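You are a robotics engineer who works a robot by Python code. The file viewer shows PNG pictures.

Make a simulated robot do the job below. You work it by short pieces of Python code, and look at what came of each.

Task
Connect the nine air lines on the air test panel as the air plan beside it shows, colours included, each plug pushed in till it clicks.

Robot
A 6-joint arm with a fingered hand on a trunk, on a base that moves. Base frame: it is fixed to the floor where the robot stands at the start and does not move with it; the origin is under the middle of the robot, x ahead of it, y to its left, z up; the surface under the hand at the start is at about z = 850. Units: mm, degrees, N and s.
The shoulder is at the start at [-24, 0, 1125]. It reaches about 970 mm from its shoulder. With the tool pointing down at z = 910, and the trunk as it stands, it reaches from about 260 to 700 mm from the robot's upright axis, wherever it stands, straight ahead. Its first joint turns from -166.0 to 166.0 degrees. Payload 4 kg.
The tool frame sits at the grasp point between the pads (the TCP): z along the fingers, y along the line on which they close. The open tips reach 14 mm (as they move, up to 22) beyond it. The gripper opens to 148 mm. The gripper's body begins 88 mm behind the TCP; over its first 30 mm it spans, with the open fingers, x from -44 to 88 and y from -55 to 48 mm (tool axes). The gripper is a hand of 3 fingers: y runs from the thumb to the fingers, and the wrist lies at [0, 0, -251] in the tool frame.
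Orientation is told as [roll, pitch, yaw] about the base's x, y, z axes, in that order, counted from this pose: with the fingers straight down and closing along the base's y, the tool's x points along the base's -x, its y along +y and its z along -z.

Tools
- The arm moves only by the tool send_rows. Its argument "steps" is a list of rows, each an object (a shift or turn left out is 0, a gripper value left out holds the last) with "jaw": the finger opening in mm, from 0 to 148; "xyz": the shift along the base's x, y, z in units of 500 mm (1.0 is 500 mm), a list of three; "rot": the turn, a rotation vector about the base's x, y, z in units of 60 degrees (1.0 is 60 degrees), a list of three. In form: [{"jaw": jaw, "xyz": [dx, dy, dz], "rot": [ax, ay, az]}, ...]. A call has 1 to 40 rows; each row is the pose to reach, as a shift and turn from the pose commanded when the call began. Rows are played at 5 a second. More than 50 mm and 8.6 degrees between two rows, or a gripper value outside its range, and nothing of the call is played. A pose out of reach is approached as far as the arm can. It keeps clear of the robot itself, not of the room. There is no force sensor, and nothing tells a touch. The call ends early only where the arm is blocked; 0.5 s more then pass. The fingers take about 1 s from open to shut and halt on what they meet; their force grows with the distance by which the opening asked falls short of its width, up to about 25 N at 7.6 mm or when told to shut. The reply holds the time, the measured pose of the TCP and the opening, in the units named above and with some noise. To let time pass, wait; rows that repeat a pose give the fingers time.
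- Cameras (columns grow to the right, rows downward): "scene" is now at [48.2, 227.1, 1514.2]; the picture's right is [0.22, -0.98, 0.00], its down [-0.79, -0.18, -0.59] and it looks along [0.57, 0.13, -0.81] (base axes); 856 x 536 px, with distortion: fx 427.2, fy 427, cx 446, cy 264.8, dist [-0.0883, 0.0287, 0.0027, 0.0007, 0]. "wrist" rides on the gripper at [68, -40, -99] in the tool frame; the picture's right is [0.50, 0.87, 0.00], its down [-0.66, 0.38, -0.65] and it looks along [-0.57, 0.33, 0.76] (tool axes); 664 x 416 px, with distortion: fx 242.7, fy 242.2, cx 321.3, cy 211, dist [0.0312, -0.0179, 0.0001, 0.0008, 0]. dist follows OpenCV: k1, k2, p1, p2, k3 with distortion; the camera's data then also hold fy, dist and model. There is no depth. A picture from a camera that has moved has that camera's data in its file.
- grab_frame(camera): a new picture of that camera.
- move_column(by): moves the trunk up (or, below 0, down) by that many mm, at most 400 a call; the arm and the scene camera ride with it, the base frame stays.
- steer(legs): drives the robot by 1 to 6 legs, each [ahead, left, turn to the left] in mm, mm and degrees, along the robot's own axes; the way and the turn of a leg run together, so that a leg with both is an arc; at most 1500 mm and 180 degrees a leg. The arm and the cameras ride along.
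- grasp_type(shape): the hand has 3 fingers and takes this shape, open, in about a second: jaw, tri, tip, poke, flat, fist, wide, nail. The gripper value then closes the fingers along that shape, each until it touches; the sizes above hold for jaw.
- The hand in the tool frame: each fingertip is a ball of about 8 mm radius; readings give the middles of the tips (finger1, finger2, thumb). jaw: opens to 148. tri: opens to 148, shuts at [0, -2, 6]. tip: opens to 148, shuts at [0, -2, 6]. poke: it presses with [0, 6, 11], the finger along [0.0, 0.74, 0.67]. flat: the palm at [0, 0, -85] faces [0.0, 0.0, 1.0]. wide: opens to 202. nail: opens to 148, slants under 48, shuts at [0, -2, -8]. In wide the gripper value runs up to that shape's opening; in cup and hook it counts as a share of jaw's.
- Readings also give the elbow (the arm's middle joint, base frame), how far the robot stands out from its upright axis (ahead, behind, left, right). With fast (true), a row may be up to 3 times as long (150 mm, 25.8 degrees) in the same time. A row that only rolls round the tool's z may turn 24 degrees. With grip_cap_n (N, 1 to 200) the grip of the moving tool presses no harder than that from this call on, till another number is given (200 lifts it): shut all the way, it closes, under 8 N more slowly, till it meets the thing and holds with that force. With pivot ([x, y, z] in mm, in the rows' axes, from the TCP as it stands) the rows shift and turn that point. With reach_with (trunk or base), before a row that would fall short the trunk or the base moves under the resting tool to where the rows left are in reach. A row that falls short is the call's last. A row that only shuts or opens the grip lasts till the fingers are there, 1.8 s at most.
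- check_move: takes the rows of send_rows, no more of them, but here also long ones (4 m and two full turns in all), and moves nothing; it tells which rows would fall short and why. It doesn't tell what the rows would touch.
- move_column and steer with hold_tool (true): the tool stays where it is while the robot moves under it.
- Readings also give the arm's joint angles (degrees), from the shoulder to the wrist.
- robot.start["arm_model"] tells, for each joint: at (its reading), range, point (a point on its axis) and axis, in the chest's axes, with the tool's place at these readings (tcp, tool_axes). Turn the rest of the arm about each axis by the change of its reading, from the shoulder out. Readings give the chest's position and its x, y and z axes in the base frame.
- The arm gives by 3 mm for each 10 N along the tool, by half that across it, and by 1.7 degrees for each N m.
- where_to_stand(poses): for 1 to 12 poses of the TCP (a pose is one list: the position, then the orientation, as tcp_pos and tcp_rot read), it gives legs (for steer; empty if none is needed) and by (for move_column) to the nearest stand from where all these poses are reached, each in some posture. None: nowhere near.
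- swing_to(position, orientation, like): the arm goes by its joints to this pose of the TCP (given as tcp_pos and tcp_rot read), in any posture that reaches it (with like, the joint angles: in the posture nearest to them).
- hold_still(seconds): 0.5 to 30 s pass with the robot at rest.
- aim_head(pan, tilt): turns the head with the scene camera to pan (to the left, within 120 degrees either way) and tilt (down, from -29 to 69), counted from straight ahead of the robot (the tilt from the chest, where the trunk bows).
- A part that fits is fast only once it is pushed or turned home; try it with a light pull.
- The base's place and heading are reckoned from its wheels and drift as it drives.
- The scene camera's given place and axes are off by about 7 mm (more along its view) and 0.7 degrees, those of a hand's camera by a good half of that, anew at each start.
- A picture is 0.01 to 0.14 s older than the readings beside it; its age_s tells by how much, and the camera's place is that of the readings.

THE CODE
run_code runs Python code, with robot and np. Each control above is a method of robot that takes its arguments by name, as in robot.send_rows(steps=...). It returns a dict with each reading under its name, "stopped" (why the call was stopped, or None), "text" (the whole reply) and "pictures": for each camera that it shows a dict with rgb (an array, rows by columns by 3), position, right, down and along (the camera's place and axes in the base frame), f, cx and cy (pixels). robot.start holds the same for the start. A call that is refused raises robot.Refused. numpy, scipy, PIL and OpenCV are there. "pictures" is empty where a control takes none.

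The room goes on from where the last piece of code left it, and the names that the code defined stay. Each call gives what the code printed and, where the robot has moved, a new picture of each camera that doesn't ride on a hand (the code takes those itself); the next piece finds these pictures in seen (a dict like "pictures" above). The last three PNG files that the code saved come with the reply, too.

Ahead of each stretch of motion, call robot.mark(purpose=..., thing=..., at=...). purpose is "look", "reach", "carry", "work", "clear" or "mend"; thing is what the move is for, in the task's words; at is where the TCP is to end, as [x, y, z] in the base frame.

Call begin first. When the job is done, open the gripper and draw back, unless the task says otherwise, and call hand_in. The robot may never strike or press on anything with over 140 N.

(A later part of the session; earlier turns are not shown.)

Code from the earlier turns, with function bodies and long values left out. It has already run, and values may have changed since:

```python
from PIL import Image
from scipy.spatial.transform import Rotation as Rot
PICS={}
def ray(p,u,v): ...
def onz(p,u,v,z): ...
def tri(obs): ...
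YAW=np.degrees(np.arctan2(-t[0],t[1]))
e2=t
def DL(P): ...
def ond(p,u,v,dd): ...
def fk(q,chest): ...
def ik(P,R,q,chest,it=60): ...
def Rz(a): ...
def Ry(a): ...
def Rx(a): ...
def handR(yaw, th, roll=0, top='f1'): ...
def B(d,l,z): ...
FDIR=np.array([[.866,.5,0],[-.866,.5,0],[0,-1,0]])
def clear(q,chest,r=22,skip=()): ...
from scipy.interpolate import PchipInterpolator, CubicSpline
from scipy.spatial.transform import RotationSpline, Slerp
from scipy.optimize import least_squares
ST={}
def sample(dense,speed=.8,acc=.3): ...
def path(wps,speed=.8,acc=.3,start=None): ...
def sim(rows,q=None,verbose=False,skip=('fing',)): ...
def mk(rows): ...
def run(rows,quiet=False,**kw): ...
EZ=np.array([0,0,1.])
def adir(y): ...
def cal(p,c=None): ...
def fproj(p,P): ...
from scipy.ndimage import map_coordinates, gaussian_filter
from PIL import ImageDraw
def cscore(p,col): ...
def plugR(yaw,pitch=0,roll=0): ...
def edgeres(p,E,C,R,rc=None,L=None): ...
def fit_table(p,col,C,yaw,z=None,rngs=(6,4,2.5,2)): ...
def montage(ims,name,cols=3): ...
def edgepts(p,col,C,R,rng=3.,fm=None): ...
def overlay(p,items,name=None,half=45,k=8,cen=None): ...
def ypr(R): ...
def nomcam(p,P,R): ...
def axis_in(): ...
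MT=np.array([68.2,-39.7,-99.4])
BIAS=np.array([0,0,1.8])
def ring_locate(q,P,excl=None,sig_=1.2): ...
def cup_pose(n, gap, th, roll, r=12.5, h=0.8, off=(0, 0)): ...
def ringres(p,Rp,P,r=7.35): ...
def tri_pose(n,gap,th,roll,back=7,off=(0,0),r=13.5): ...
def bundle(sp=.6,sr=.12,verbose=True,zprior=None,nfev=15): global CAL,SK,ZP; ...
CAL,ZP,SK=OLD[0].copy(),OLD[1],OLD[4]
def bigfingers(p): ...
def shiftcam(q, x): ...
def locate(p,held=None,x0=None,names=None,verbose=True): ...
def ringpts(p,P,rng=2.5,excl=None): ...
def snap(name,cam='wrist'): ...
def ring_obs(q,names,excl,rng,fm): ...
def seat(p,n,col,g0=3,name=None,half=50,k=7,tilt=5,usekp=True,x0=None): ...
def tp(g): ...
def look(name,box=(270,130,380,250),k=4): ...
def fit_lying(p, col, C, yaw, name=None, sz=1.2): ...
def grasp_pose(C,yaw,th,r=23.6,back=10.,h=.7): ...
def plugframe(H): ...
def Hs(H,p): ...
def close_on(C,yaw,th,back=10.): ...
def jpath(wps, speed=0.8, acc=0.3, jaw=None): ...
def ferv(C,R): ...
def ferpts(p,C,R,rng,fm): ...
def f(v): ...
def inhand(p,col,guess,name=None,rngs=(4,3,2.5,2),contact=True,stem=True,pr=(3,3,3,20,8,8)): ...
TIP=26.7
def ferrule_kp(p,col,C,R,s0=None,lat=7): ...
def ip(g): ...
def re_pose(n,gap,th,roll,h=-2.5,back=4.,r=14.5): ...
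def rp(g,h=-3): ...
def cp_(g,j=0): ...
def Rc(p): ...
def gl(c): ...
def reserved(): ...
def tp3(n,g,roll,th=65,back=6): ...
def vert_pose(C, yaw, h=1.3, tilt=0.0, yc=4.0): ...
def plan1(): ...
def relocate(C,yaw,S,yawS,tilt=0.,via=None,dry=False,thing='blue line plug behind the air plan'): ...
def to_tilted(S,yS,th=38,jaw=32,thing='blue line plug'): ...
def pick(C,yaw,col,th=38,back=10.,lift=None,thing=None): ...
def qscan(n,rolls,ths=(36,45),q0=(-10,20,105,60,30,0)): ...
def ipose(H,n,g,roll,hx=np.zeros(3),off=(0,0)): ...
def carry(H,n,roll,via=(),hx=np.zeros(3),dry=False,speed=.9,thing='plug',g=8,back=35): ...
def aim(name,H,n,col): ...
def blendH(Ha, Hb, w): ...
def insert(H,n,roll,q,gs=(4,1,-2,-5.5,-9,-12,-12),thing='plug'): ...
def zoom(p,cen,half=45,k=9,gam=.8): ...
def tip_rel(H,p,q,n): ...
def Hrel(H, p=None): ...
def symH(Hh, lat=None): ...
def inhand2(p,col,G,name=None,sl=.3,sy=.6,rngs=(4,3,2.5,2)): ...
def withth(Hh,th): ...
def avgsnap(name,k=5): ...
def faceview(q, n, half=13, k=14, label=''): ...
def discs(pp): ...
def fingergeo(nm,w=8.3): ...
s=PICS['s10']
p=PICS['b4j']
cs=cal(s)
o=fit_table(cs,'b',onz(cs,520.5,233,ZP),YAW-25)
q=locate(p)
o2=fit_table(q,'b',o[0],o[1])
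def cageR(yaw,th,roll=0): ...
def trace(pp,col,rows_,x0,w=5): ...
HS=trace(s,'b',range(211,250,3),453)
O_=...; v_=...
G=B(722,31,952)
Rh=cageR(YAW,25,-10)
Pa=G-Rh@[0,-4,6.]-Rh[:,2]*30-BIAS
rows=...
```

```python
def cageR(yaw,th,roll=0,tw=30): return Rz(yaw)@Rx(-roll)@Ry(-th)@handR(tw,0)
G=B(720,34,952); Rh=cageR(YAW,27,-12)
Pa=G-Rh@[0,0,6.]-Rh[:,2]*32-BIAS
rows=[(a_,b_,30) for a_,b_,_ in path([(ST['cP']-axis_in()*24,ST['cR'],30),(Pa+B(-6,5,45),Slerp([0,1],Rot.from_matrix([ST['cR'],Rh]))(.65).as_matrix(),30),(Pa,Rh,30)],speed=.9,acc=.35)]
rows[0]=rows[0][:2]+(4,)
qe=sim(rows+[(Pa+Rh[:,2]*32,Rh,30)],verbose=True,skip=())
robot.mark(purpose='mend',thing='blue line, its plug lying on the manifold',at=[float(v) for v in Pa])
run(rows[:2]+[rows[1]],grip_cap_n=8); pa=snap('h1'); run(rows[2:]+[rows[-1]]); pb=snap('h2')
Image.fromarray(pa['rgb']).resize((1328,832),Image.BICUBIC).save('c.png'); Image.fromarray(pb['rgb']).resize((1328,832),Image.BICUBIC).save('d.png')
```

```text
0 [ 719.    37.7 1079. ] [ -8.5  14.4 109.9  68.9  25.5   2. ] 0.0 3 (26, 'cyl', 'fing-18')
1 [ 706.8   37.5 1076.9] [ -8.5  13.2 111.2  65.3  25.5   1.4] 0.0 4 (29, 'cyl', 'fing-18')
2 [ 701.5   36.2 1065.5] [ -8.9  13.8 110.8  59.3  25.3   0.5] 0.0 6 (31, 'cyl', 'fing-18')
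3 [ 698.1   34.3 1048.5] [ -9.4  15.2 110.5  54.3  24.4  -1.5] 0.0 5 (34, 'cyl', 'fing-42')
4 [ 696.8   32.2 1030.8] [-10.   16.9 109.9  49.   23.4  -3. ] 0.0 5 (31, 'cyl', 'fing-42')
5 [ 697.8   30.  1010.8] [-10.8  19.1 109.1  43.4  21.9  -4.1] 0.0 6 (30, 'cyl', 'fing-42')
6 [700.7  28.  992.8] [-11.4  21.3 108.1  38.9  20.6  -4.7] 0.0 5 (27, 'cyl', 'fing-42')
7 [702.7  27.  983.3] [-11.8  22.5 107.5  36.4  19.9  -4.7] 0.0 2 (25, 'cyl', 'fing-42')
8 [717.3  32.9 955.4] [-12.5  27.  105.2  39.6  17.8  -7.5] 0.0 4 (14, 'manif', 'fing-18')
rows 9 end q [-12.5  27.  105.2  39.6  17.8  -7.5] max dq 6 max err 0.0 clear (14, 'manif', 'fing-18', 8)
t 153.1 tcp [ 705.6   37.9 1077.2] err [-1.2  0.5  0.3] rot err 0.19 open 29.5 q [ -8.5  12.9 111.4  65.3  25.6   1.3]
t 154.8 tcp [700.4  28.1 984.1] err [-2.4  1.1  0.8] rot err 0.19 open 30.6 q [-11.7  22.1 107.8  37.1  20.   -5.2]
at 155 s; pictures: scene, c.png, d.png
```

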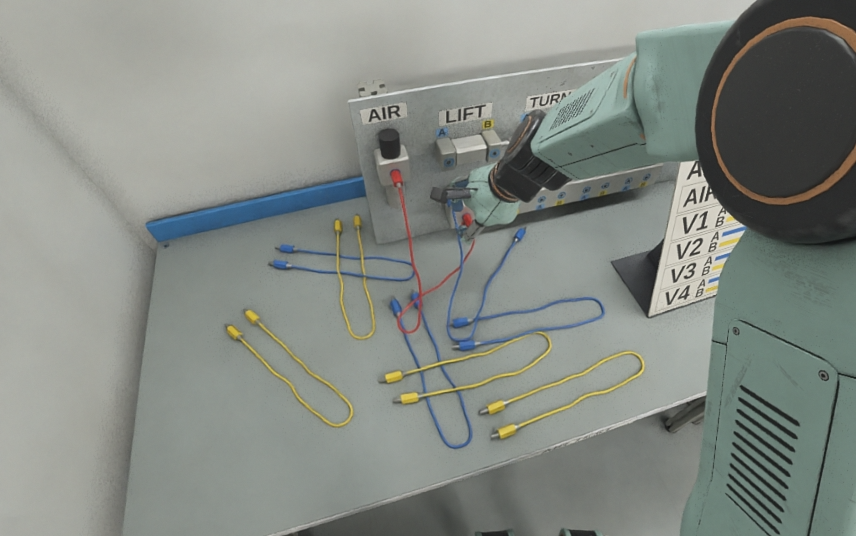

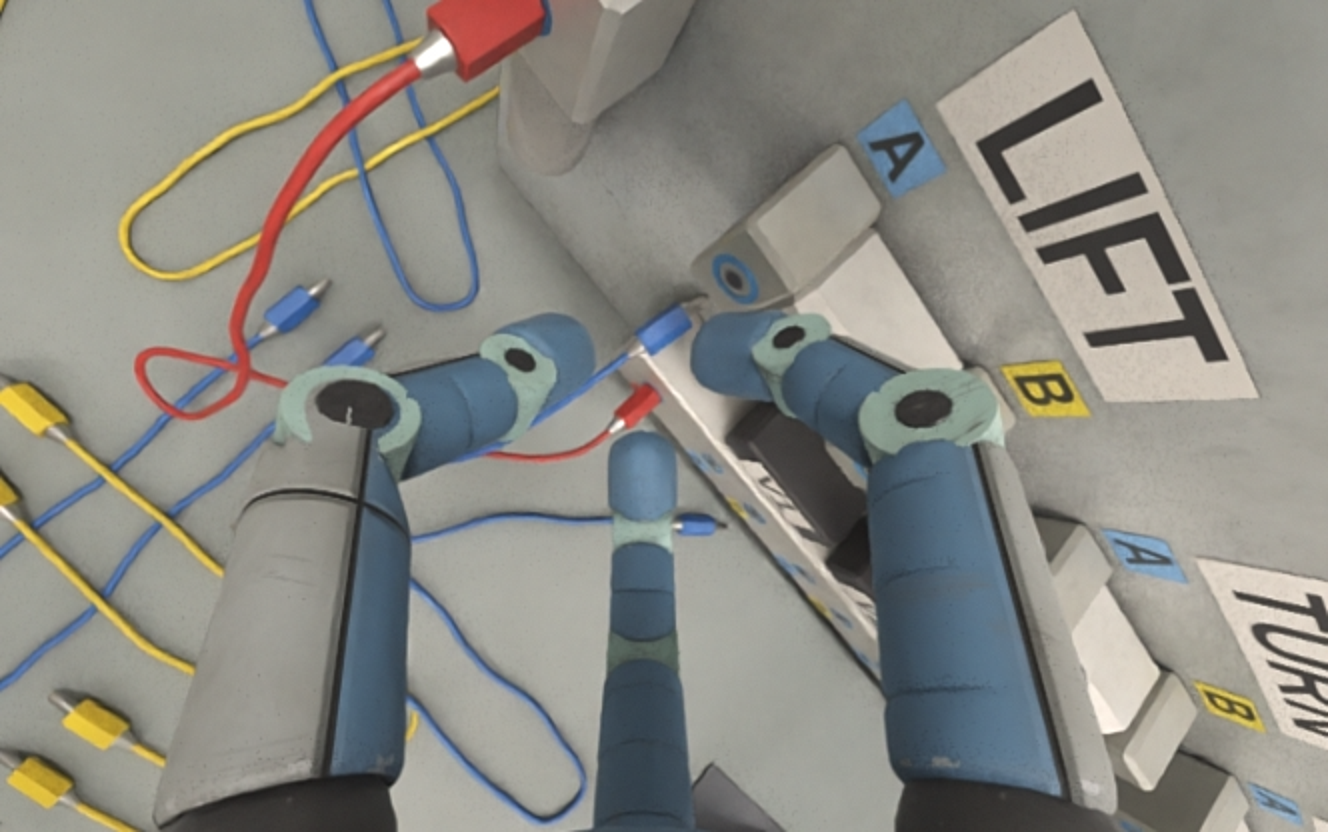

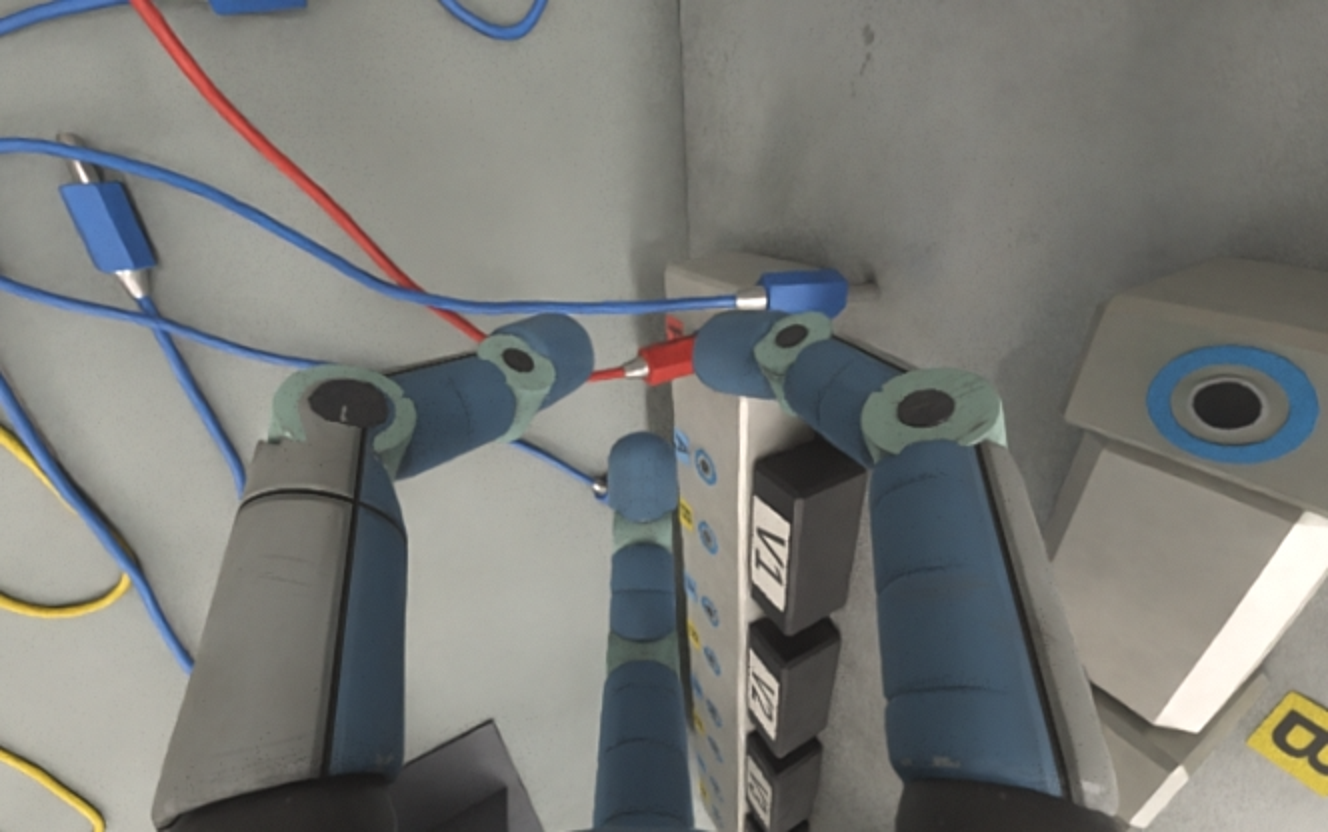

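```python
qa=locate(pa); qb=locate(pb)
def tracex(pp,col,xs,y0,w=5):
    sc=gaussian_filter(cscore(pp,col),.6); out=[]
    for x in xs:
        ys=np.arange(int(round(y0))-w,int(round(y0))+w+1); v=np.clip(sc[ys,x]-.5*sc[ys,x].max(),0,None); y0=(v*ys).sum()/v.sum(); out.append((x,y0))
    return np.array(out)
TA_=tracex(pa,'b',range(312,284,-2),178,4); TB_=tracex(pb,'b',range(364,295,-4),150,4)
print(TA_.ravel()); print(TB_.ravel())
HP=[]
for u,v in TB_:
    O_,v_=ray(qb,u,v); ts=np.linspace(100,200,401); X=O_+ts[:,None]*v_; uv=fproj(qa,X)
    ok=(uv[:,0]>=TA_[-1,0]-3)&(uv[:,0]<=TA_[0,0]+3); cf=np.polyfit(TA_[:,0],TA_[:,1],2); e=np.abs(uv[:,1]-np.polyval(cf,uv[:,0]))+1e3*~ok; i=e.argmin()
    if e[i]<1: HP.append(X[i]); print(u,DL(X[i]),fproj(cs,X[i]-B(6.6,-5.6,0)))
print(DL(tri([(qa,318.5,174),(qb,375,148.5)])[0]))
```

```text
hand off [-0.3  1.7 -1.5  0.4 -1.2 -0.2] sd [0.7 0.2 0.9] {'LA': 48, 'LB': 8, '1A': 16, '2A': 15} score 69
hand off [-0.7 -0.2 -0.2  0.   0.5  0.1] sd [0.3 0.2 0.1] {'LA': 36, '1A': 45, '1B': 30, '2A': 30, '2B': 26} score 88
[312.  178.5 310.  179.9 308.  181.5 306.  182.8 304.  184.2 302.  185.6
 300.  187.  298.  188.3 296.  189.6 294.  191.1 292.  192.8 290.  194.5
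 288.  195.9 286.  197.2]
[364.  150.4 360.  150.5 356.  150.9 352.  151.1 348.  151.5 344.  151.8
 340.  152.  336.  152.3 332.  152.5 328.  152.9 324.  153.1 320.  153.5
 316.  153.6 312.  153.6 308.  153.6 304.  153.4 300.  153.8 296.  154. ]
364.0 [744.8  39.4 963.3] [[449.8 209.7]]
360.0 [742.2  39.7 962.7] [[450.1 211. ]]
356.0 [739.2  40.1 962.7] [[450.4 212.2]]
352.0 [736.6  40.4 962.2] [[450.7 213.4]]
348.0 [734.   40.7 961.8] [[451.  214.7]]
344.0 [731.5  40.9 961.4] [[451.3 215.9]]
340.0 [729.   41.2 960.8] [[451.5 217.2]]
336.0 [726.6  41.4 960. ] [[451.8 218.4]]
332.0 [724.3  41.6 959.3] [[452.2 219.7]]
328.0 [721.8  41.8 958.9] [[452.5 220.9]]
324.0 [719.6  41.9 957.8] [[452.8 222.2]]
320.0 [717.1  42.1 957.4] [[453.1 223.4]]
316.0 [715.   42.2 956.2] [[453.4 224.8]]
312.0 [713.2  42.2 954.3] [[453.7 226.2]]
[757.7  37.1 957.6]
at 155 s; pictures: none, as the robot has not moved
```

```python
hx=B(*qb['x'][:3])
def hosepose(G,yaw,th,roll=0,deep=1.):
    R=cageR(yaw,th,roll); return G-R@(FDIR[1]*3.5+[0,0,6.-deep])-BIAS,R
G=B(720,41.3,957); Pg,Rg=hosepose(G,YAW-3,22,-10); Pg=Pg-hx
r1=[(a_,b_,30) for a_,b_,_ in path([(Pg-Rg[:,2]*14,Rg,30),(Pg,Rg,30)],speed=.5,acc=.25)]+[(Pg,Rg,30),(Pg,Rg,2),(Pg,Rg,2)]
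sim(r1); robot.mark(purpose='mend',thing='blue line, its plug lying on the manifold',at=[float(v) for v in Pg])
run(r1,grip_cap_n=10); print(ST['tips'].ravel())
Image.fromarray(snap('h3')['rgb']).resize((1328,832),Image.BICUBIC).save('c.png')
```

```text
rows 6 end q [-15.2  27.6 101.   18.2  22.8  17.2] max dq 13 max err 0.0 clear (30, 'cyl', 'hand-112', 2)
t 157.6 tcp [716.8  44.1 961. ] err [-2.2 -0.2  0.4] rot err 0.35 open 0.2 q [-15.3  27.2 101.4  18.2  22.6  17.1]
[ 5.9  4.4  6.1 -6.   3.9  5.8  0.1 -5.5  5.9]
at 158 s; pictures: scene, c.png
```

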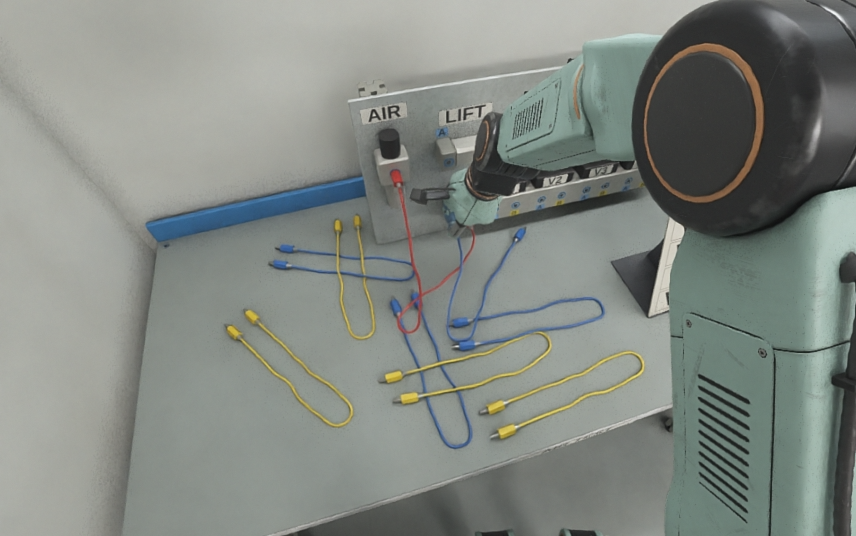

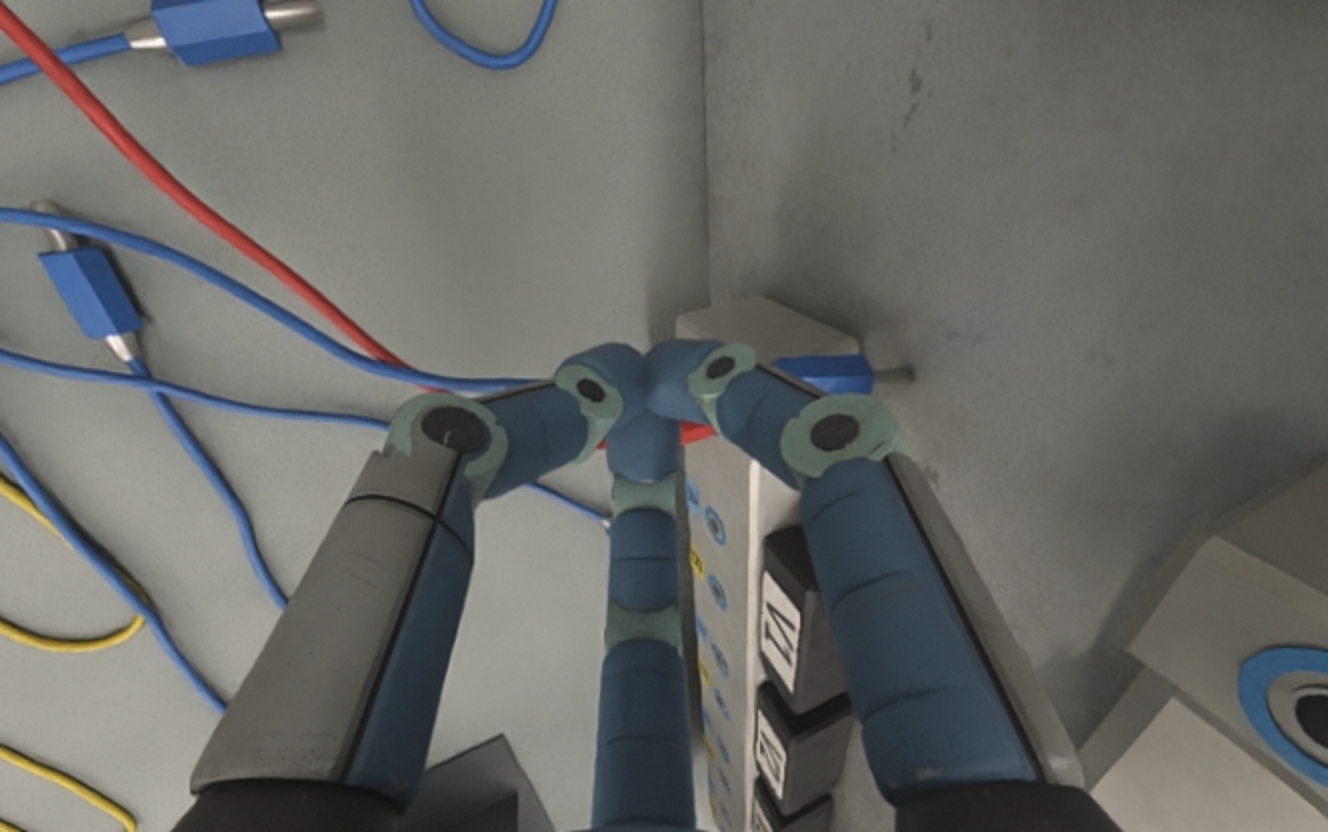

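```python
robot.mark(purpose='mend',thing='blue line, its plug lying on the manifold',at=[float(v) for v in B(620,-20,868)])
run([(Pg+B(-4,0,4),Rg,2),(Pg+B(-15,0,9),Rg,2),(Pg+B(-15,0,9),Rg,2)]); print(ST['tips'].ravel())
Image.fromarray(snap('h4')['rgb']).resize((1328,832),Image.BICUBIC).save('c.png')
```

```text
t 158.4 tcp [703.2  44.6 971.9] err [-0.8  0.4  2.3] rot err 0.35 open 0.2 q [-15.3  24.5 104.3  18.4  22.2  16.9]
[ 5.9  4.4  6.1 -6.   3.9  5.8  0.2 -5.   6.3]
at 158 s; pictures: scene, c.png
```

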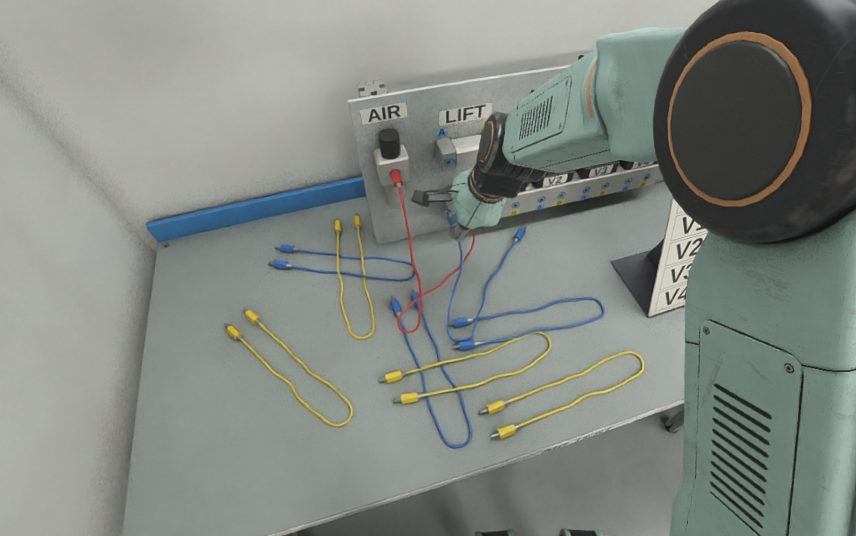

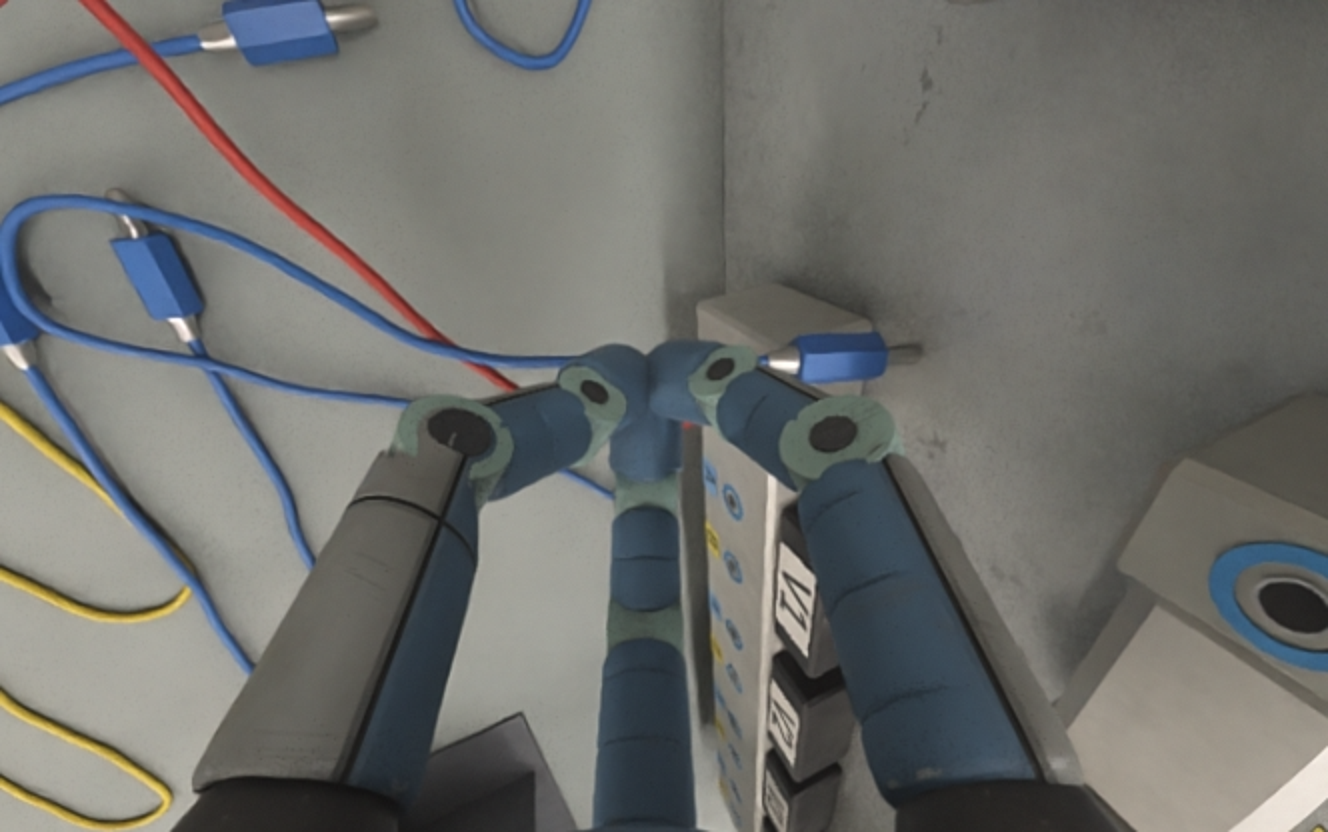

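```python
ims=[]
for nm in ('h3','h4'):
    pp=PICS[nm]; qq=locate(pp)
    im,(x0,y0)=zoom(pp,(330,190),half=130,k=4); d=ImageDraw.Draw(im)
    for u,v in fproj(qq,np.array(HP)): d.ellipse([(u-x0+.5)*4-2,(v-y0+.5)*4-2,(u-x0+.5)*4+2,(v-y0+.5)*4+2],fill=(255,255,0))
    ims.append(im); W=qq['W']+B(*qq['x'][:3]); print([DL(W+pp['cR']@t) for t in pp['tips']])
montage(ims,'c.png')
```

```text
hand off [-2.4  2.9  2.  -0.2  0.1  0.2] sd [0.9 1.2 1.6] {'1A': 28, '1B': 32, '2A': 25, '2B': 13} score 51
[array([725.3,  50.1, 961.9]), array([718.8,  40.9, 958.1]), array([714.6,  51.3, 957.8])]
hand off [-0.4 -0.5 -0.  -0.2 -0.1 -0. ] sd [0.3 0.3 0.1] {'LA': 24, '1A': 43, '1B': 32, '2A': 30, '2B': 26} score 65
[array([712.3,  46.7, 968.8]), array([705.8,  37.5, 965. ]), array([702.2,  47.8, 964.6])]
at 158 s; pictures: none, as the robot has not moved
```

```python
M=Image.new('RGB',(1040,1000)); M.paste(ims[0].crop((0,270,1040,770)),(0,0)); M.paste(ims[1].crop((0,270,1040,770)),(0,500)); M.save('e.png')
```

```text
at 158 s; pictures: e.png
```

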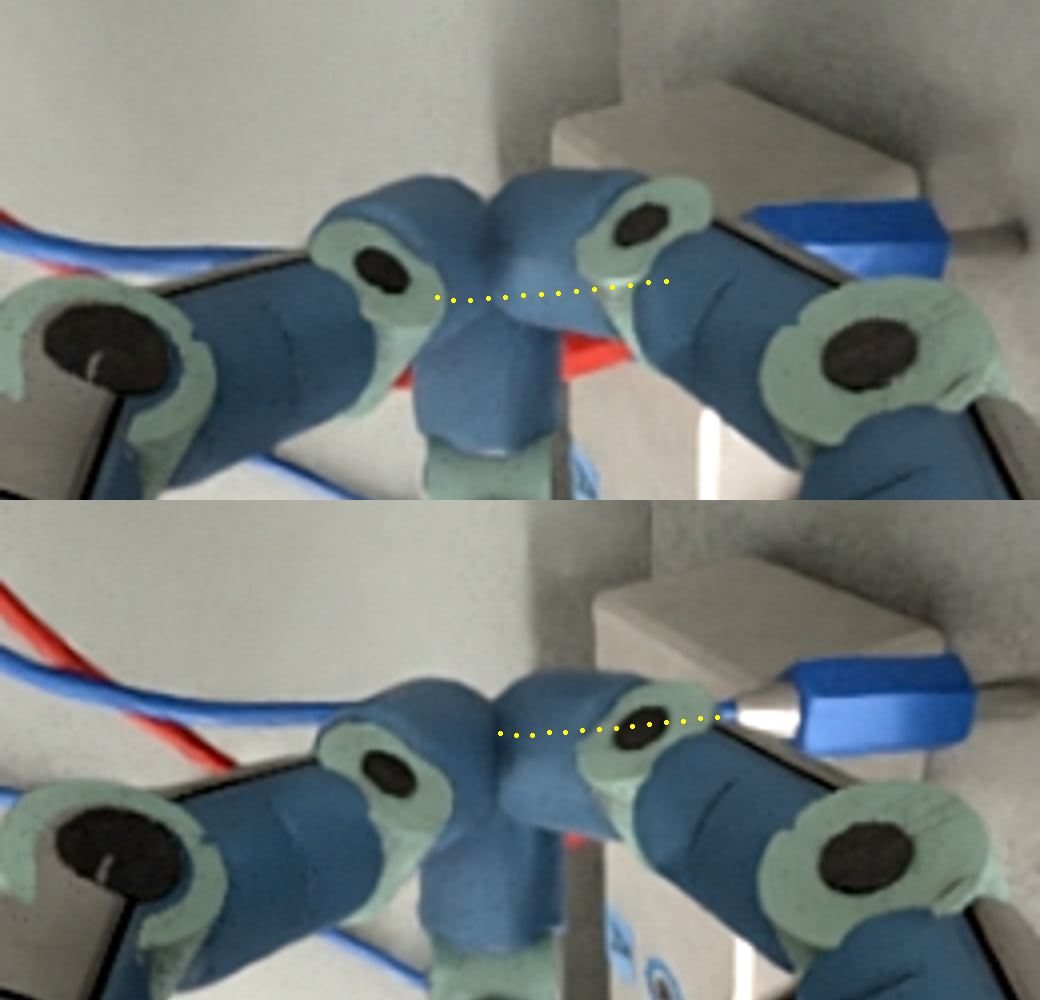

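```python
q4=locate(PICS['h4']); res=[]
for qq in (qa,qb,q4):
    o=fit_table(qq,'b',B(770,37.5,963.5),YAW-3); res.append(o); print(DL(o[0]),round(o[1]-YAW,1),round(o[3],2),len(o[2]))
def fitmulti(qs,col,C,R,rngs=(3,2.5,2)):
    x=np.r_[C,ypr(R)[0]+YAW,0,0]
    for rng in rngs:
        Es=[edgepts(qq,col,x[:3],plugR(*x[3:]),rng) for qq in qs]
        s_=least_squares(lambda v:np.concatenate([edgeres(qq,E,v[:3],plugR(*v[3:])) for qq,E in zip(qs,Es)]+[[v[4]/3,v[5]/15]]),x,loss='soft_l1',f_scale=.4); x=s_.x
    return x,Es
x,Es=fitmulti([qa,qb,q4],'b',res[1][0],plugR(res[1][1])); print(DL(x[:3]),x[3]-YAW,x[4:])
print('manifold left end',DL(ond(q4,348.7,153,755.3)),DL(ond(qb,333,133.5,755.3)), 'top edge',DL(ond(qb,372,215,755.3)))
print('LA block',DL(ond(qb,533,207,755.3)),DL(ond(qb,553,150,755.3)))
montage([overlay(qq,[(x[:3],plugR(*x[3:]),E)],None,half=35,k=7) for qq,E in zip([qa,qb,q4],Es)],'f.png')
```

```text
hand off [-0.4 -0.5 -0.  -0.2 -0.1 -0. ] sd [0.3 0.3 0.1] {'LA': 24, '1A': 43, '1B': 32, '2A': 30, '2B': 26} score 65
[773.3  36.2 963.5] -7.8 0.44 59
[775.1  35.  963.5] -12.0 0.85 50
[775.6  32.5 963.5] -16.7 0.71 78
[769.2  36.8 969.2] -12.51853145723867 [ 0.7 -4.1]
manifold left end [755.3  37.8 903.8] [755.3  38.8 903.3] top edge [755.3 -14.2 958.1]
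LA block [ 755.3   35.2 1051.5] [ 755.3   55.7 1051.1]
at 158 s; pictures: f.png
```

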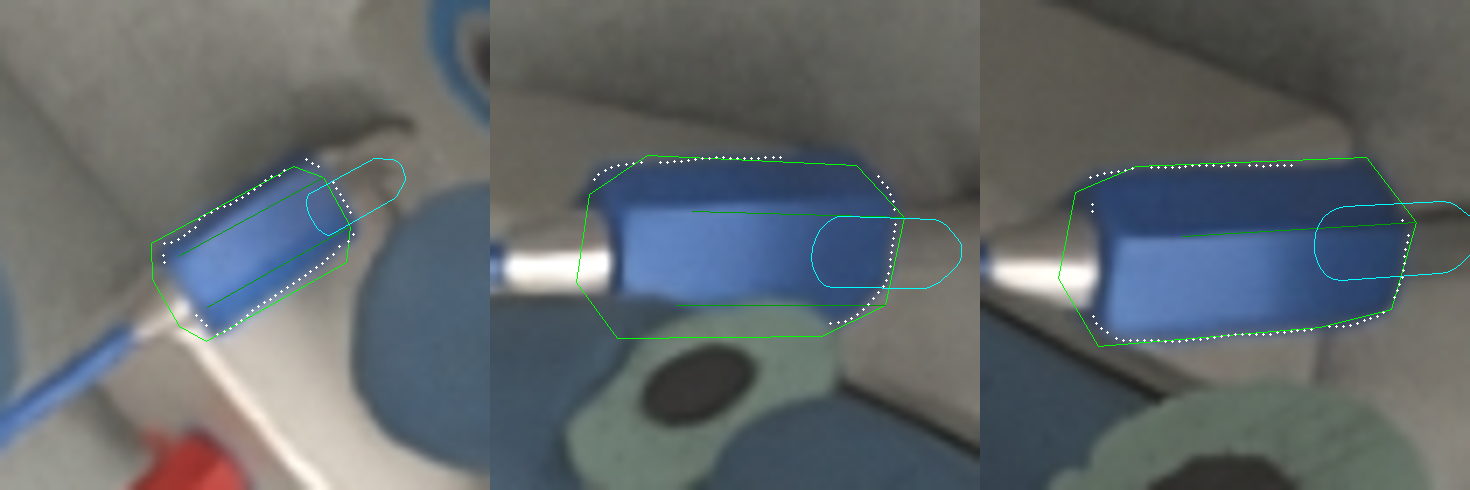

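```python
ims=[]
for qq,c in ((qa,(334,162)),(qb,(402,148)),(q4,(422,178))):
    im,(x0,y0)=zoom(qq,c,half=45,k=7,gam=.7); d=ImageDraw.Draw(im)
    for g in range(0,90,10): d.line([(g*7+3,0),(g*7+3,8)],fill=(255,255,0)); d.text((g*7,10),str(x0+g),fill=(255,255,0)); d.line([(0,g*7+3),(8,g*7+3)],fill=(255,255,0)); d.text((10,g*7),str(y0+g),fill=(255,255,0))
    ims.append(im); print(x0,y0)
montage(ims,'g.png')
```

```text
289 117
357 103
377 133
at 158 s; pictures: g.png
```

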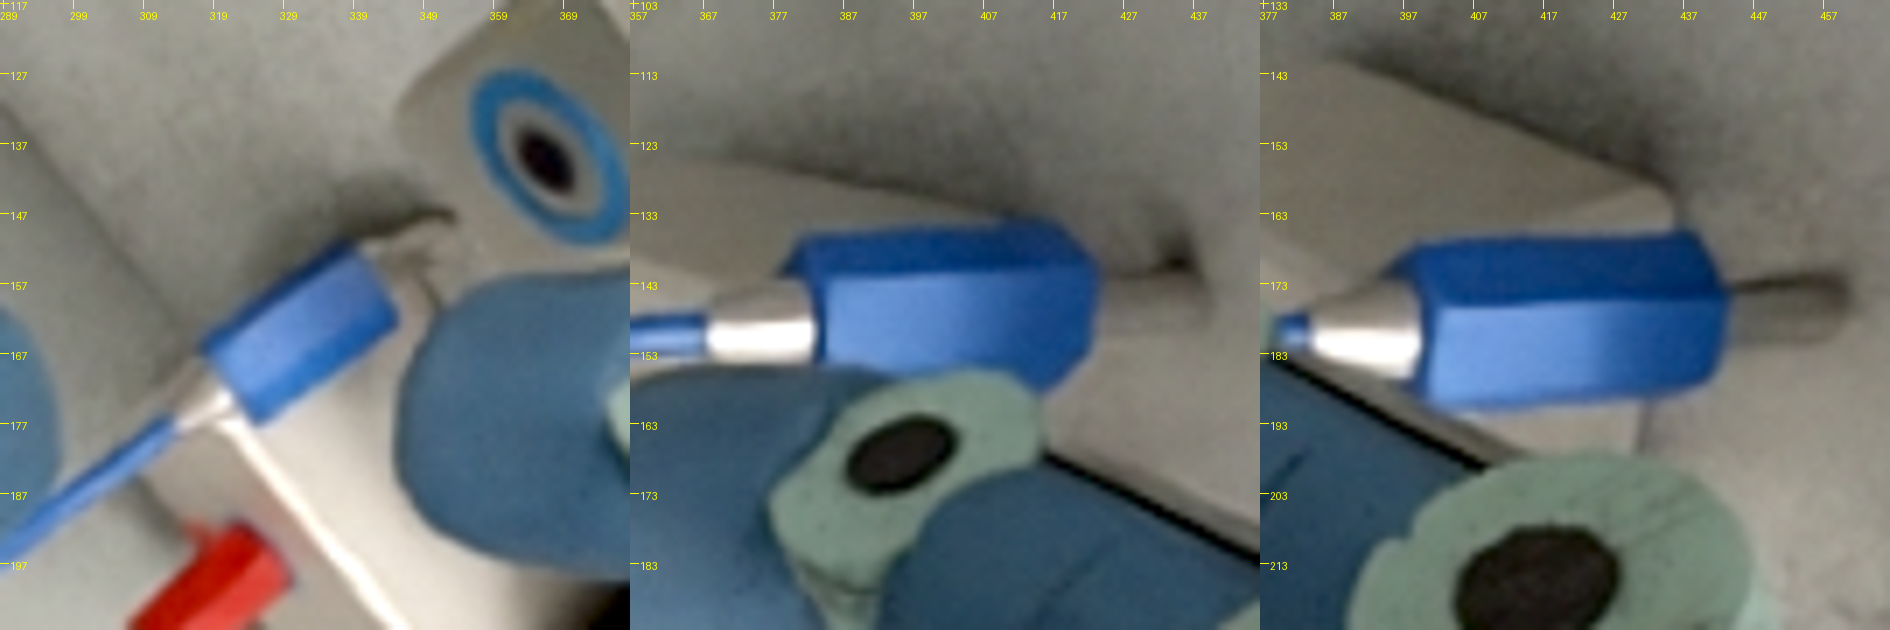

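```python
F_,e=tri([(qa,313,177),(qb,367.3,150.2),(q4,384,179.6)]); print(DL(F_),e)
T_,e=tri([(qa,352,150.5),(qb,438,145),(q4,460.5,176)]); print(DL(T_),e,np.linalg.norm(T_-F_))
# with the known length and a level plug
def f(v):
    a=plugR(YAW+v[3],v[4],0)[:,0]; c=B(*v[:3]); o=[]
    for qq,k1,k2,w in ((qa,(313,177),(352,150.5),.7),(qb,(367.3,150.2),(438,145),1),(q4,(384,179.6),(460.5,176),1)):
        o+=list(w*(fproj(qq,c+a*SK)[0]-k1))+list(.7*w*(fproj(qq,c+a*TIP)[0]-k2))
    return np.r_[o,(v[2]-965)/2.,v[4]/5]
s_=least_squares(f,[770,37,965,-10,0]); print(s_.x,s_.fun.round(1)); VP=s_.x
def tripod_on(C,yaw,th,roll,h=-3.,back=5.,r=14.):
    R=handR(yaw,th,roll); up=Rz(yaw)@Rx(-roll)@EZ
    return C-adir(yaw)*(12.5-back)+up*h-R@(-r/2*FDIR[0]+[0,0,5])-BIAS,R
Cm=B(*VP[:3])
for th,roll in ((65,22),(62,22),(60,25)):
    P_,R_=tripod_on(Cm,YAW+VP[3],th,roll); qn,e=ik(P_,R_,[-20,25,120,20,-40,0],ST['ch']); print(th,roll,qn,e,clear(qn,ST['ch'])[:3])
    for r_ in (22,14):
        print('  ',[DL(P_+BIAS+R_@(f_*r_+[0,0,6])).tolist() for f_ in FDIR],'mid',DL(P_+BIAS+R_@(FDIR[0]*(r_+31)+[0,0,-43])))
    P2,R2=tri_pose('LA',22,th,roll); print('  LA',ik(P2,R2,qn,ST['ch']))
```

```text
[749.4  38.7 961.5] [0.8807966544445611, 0.8815087492777508, 0.2515830825002103]
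[794.8  34.2 976.1] [0.30671927502207275, 0.7769430432208704, 0.5108179663143789] 47.88598996578344
[770.8  36.2 967.3  -5.9  14.8] [ 0.1  0.8  0.2 -0.1  1.1 -0.4 -0.2  0.7 -0.4  0.2 -0.9 -1.   1.1  3. ]
65 22 [-26.6  35.3 117.2  32.6 -50.3  20.8] 0.002274096068722379 [(1, 'manif', 'fing-18'), (7, 'cyl', 'fing-42'), (31, 'panel', 'fing-18')]
   [[777.3045268539674, 44.16744337588459, 988.4633045855215], [760.4545941578367, 16.892146903332826, 967.8707625746314], [764.0994274716506, 52.033660334761485, 953.5960321791658]] mid [ 748.    65.6 1033.7]
   [[773.6614926626405, 41.81482767725732, 981.7409028379766], [762.9388082196483, 24.45782083108801, 968.6365579219556], [765.2582476011662, 46.82060210563353, 959.5526385793866]] mid [ 744.4   63.2 1027. ]
  LA (array([-26.7,  16.8, 128. ,  30.1, -42.4,  17.6]), 0.008515975822216823)
62 22 [-27.   34.3 116.1  36.9 -46.4  17.2] 0.0024948881439507743 [(1, 'manif', 'fing-18'), (5, 'cyl', 'fing-42'), (29, 'panel', 'fing-18')]
   [[778.6047640026244, 43.759799601251586, 987.7917601284755], [760.2467611455116, 16.931246998802056, 967.9139505822545], [763.8915723399899, 52.07276698276249, 953.639230669993]] mid [ 752.    65.5 1034.5]
   [[774.5961343638672, 41.51548624113783, 981.2426281279054], [762.9137689093408, 24.44277094866993, 968.5931129621284], [765.2331942149178, 46.805556393008416, 959.5092002906893]] mid [ 748.    63.2 1027.9]
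  LA (array([-27.3,  16. , 126.5,  35.8, -38.4,  12.7]), 0.013785233468904524)
60 25 [-28.   34.3 114.7  42.3 -45.4  10.5] 0.013831360866944337 [(3, 'manif', 'fing-18'), (5, 'cyl', 'fing-42'), (27, 'panel', 'fing-18')]
   [[779.555431830437, 44.5081847211355, 986.857253747255], [760.1164535919135, 17.022490399320457, 969.0085129320054], [763.6791778886292, 51.37276073830765, 952.9043325050451]] mid [ 755.    68.9 1033.4]
   [[775.2747976267605, 42.00865522966362, 980.5782644069568], [762.9045387477, 24.517758843054086, 969.2199747972526], [765.1717269365192, 46.37702178604587, 958.971859980096]] mid [ 750.7   66.4 1027.1]
  LA (array([-28.5,  16.1, 125.2,  42.5, -37.9,   4.7]), 0.017482756755825026)
at 158 s; pictures: none, as the robot has not moved
```

```python
Cm=B(770.5,36.4,965.2); ym=YAW-6
Pg,Rg=tripod_on(Cm,ym,66,20); Pa=Pg-adir(ym)*26+[0,0,7]
qa_,e=ik(Pa,Rg,[-20,25,120,20,-40,0],ST['ch']); print(qa_,e)
rows=jpath([qa_],speed=.9,acc=.35,jaw=28)
sim(rows,verbose=True,skip=())
print(robot.check_move(steps=mk(rows))['text'])
```

```text
[-27.   33.  122.8  30.3 -53.6  25.6] 0.0073350260975700455
0 [710.5  46.5 965.3] [-15.9  25.4 105.   19.2  18.3  17.3] 0.0 4 (20, 'cyl', 'fing-42')
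1 [722.1  49.9 958.3] [-17.1  26.3 107.   20.4  10.2  18.3] 0.0 8 (17, 'manif', 'fing-18')
2 [733.9  52.4 952.4] [-18.7  27.4 109.6  21.8  -0.3  19.7] 0.0 10 (12, 'manif', 'fing-18')
3 [742.   52.8 949.9] [-20.3  28.5 112.2  23.6 -10.7  20.8] 0.0 10 (10, 'manif', 'fing-18')
4 [746.4  51.5 950.8] [-22.   29.6 114.8  25.3 -21.   21.9] 0.0 10 (9, 'manif', 'fing-18')
5 [747.1  49.  955.1] [-23.6  30.7 117.3  26.9 -31.4  23.1] 0.0 10 (8, 'manif', 'fing-18')
6 [743.9  45.8 962.7] [-25.2  31.7 119.9  28.5 -41.7  24.2] 0.0 10 (9, 'manif', 'fing-18')
7 [739.   43.2 970.8] [-26.4  32.6 121.8  29.7 -49.6  25.1] 0.0 8 (14, 'manif', 'fing-18')
8 [735.7  41.9 975.5] [-27.   33.  122.8  30.3 -53.6  25.6] 0.0 4 (18, 'manif', 'fing-18')
rows 9 end q [-27.   33.  122.8  30.3 -53.6  25.6] max dq 10 max err 0.0 clear (8, 'manif', 'fing-18', 5)
every row is in reach
fingertips at the last pose, as now bent (base frame): [[699.0, 255.0, 981.0], [696.0, 246.0, 975.0], [695.0, 256.0, 971.0]]
at 158 s; pictures: scene
```

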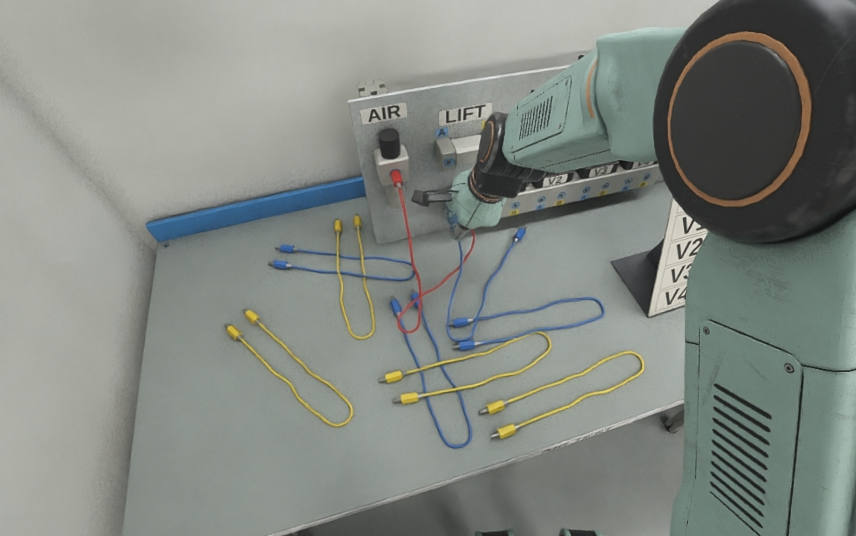

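```python
def ik3(P,w,q):
    q=np.r_[q[:3],w].astype(float)
    for k in range(30):
        p_,r_,pts,axs=fk(q,ST['ch']); e=P-p_
        if np.linalg.norm(e)<.02: break
        J=np.array([np.cross(axs[i],p_-pts[i]) for i in range(3)]).T; dq=np.degrees(np.linalg.solve(J.T@J+10*np.eye(3),J.T@e)); q[:3]+=np.clip(dq,-15,15)
    return q,fk(q,ST['ch'])[1]
def wpath(wps,speed=.9,acc=.35,jaw=None,start=None,q0=None,jmax=22.):
    # waypoints (P, wrist angles or None); the TCP follows a spline, the wrist joints turn evenly
    P0_,R0_=(ST['cP'],ST['cR']) if start is None else start[:2]; jaw=ST['jaw'] if jaw is None else jaw
    q0=ik(P0_,R0_,ST['q'] if q0 is None else q0,ST['ch'])[0]
    Ps=np.array([DL(P0_)]+[DL(w[0]) for w in wps]); Ws=[q0[3:]]+[None if w[1] is None else np.array(w[1],float)[-3:] for w in wps]
    dist=np.r_[0,np.cumsum(np.linalg.norm(np.diff(Ps,axis=0),axis=1)+15)]; kn=[i for i,w in enumerate(Ws) if w is not None]
    Ws=np.array([[np.interp(x,dist[kn],[Ws[i][j] for i in kn]) for j in range(3)] for x in dist])
    t=np.r_[0,np.cumsum([max(np.linalg.norm(Ps[i+1]-Ps[i])/50,np.abs(Ws[i+1]-Ws[i]).max()/11,.02)**.7 for i in range(len(Ps)-1)])]
    fp=PchipInterpolator(t,Ps); fw=PchipInterpolator(t,Ws); q=q0; dense=[]
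    for x in np.linspace(0,t[-1],30*len(Ps)):
        q,R_=ik3(B(*fp(x)),fw(x),q); dense.append((B(*fp(x)),R_,jaw))
    return sample(dense,speed,acc)
rows=wpath([(B(706,44,980),None),(Pa,qa_)],jaw=28)
sim(rows,verbose=True,skip=())
robot.mark(purpose='mend',thing='blue line plug lying on the manifold',at=[float(v) for v in Pg])
run(rows+[rows[-1]],grip_cap_n=200); pb=snap('h5'); qb=locate(pb)
Image.fromarray(pb['rgb']).resize((1328,832),Image.BICUBIC).save('w.png')
overlay(qb,[(B(*VP[:3]),plugR(YAW+VP[3],VP[4],0))],'c.png',half=50,k=7)
```

```text
0 [704.   44.2 971.9] [-15.6  24.  106.1  19.1  18.6  17.3] 0.0 4 (23, 'cyl', 'fing-42')
1 [704.4  44.2 976. ] [-16.5  22.5 110.2  20.3  11.   18.2] 0.0 8 (25, 'cyl', 'fing-42')
2 [705.3  44.1 979.4] [-18.   21.3 114.9  21.8   0.8  19.5] 0.0 10 (29, 'cyl', 'fing-42')
3 [706.9  43.9 980. ] [-19.7  21.3 118.9  23.5 -10.   20.6] 0.0 11 (33, 'cyl', 'fing-42')
4 [711.3  43.6 979.8] [-21.6  22.5 121.6  25.2 -20.7  21.8] 0.0 11 (33, 'manif', 'fing-18')
5 [717.9  43.1 979.2] [-23.5  24.9 123.2  26.9 -31.4  23.1] 0.0 11 (30, 'manif', 'fing-18')
6 [725.8  42.6 977.9] [-25.2  28.2 123.6  28.5 -41.8  24.3] 0.0 10 (25, 'manif', 'fing-18')
7 [732.4  42.2 976.4] [-26.5  31.3 123.3  29.7 -49.7  25.2] 0.0 8 (21, 'manif', 'fing-18')
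8 [735.7  41.9 975.5] [-27.   33.  122.8  30.3 -53.6  25.6] 0.0 4 (18, 'manif', 'fing-18')
rows 9 end q [-27.   33.  122.8  30.3 -53.6  25.6] max dq 11 max err 0.0 clear (18, 'manif', 'fing-18', 8)
t 160.6 tcp [735.   44.1 977.6] err [-0.7  2.2  2.1] rot err 0.19 open 28.5 q [-27.1  32.4 123.2  30.3 -53.3  25.3]
hand off [ 1.8 -1.1  1.7 -0.   0.5  0.1] sd [0.4 0.3 0.2] {'LA': 48, '1A': 16} score 59
at 161 s; pictures: scene, w.png, c.png
```

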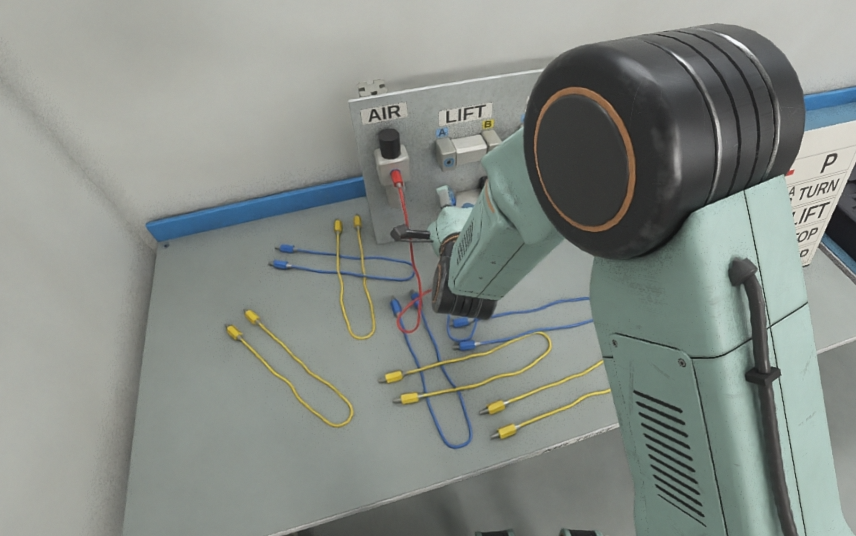

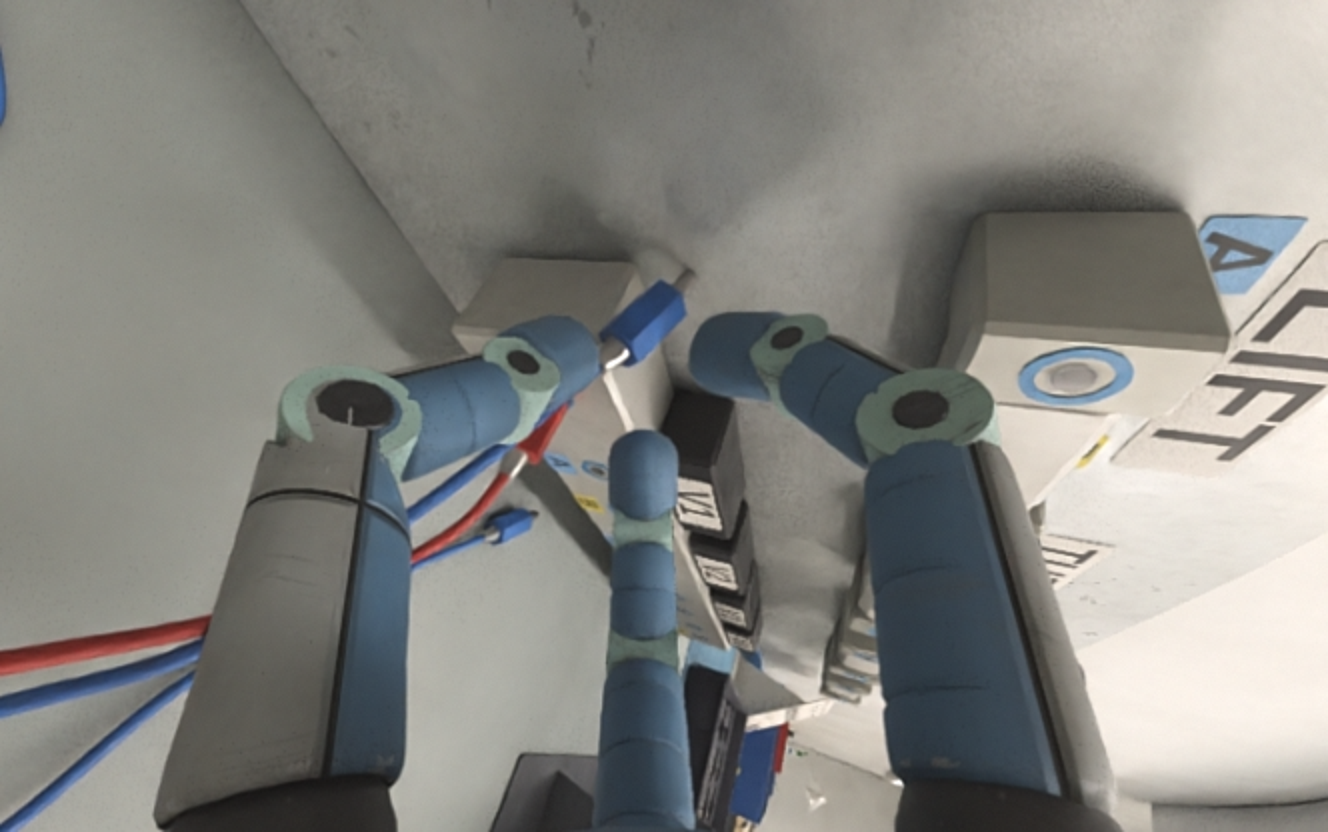

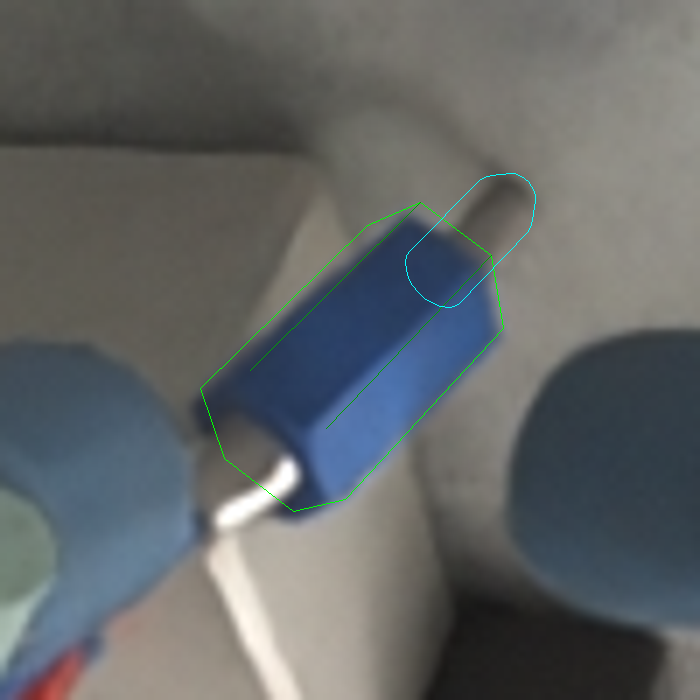

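```python
hx=B(*qb['x'][:3]); P1=Pg-hx
robot.mark(purpose='reach',thing='blue line plug lying on the manifold',at=[float(v) for v in P1])
run([(P1-adir(ym)*14+[0,0,4],Rg,28),(P1-adir(ym)*4+[0,0,1],Rg,28),(P1,Rg,28),(P1,Rg,28),(P1,Rg,0),(P1,Rg,0)],grip_cap_n=20); print(ST['tips'].ravel())
p=snap('h6'); H0=(Rg.T@(Cm-BIAS-Pg),Rg.T@plugR(ym))
H,sd,im=inhand(p,'b',H0,'c.png',contact=False); print(Hrel(H0),Hrel(H),sd,Hs(H,p))
```

```text
t 162.8 tcp [757.2  41.6 968.7] err [-2.5  1.3  1.9] rot err 0.24 open 12.7 q [-26.2  35.2 118.5  29.9 -51.6  24.6]
[  7.3   4.1   5.4 -13.4   8.5   5.    0.1 -15.2   6. ]
c [-1.2  0.  10.6] yaw 0.0 th 66.0 tip [ 9.7  0.  35. ] c [-3.  -0.4 11.3] yaw -0.2 th 67.8 tip [ 7.1 -0.5 36. ] [ 1.9  2.2  1.4 18.8  1.1  1.8] ('theta 67.7 tips', array([ -1.2,   0.6,  12.8,  -7.4, -13.7,  -1.5,  -6.7,  13.5,  -2.3]), 'open', 12.7)
at 163 s; pictures: scene, c.png
```

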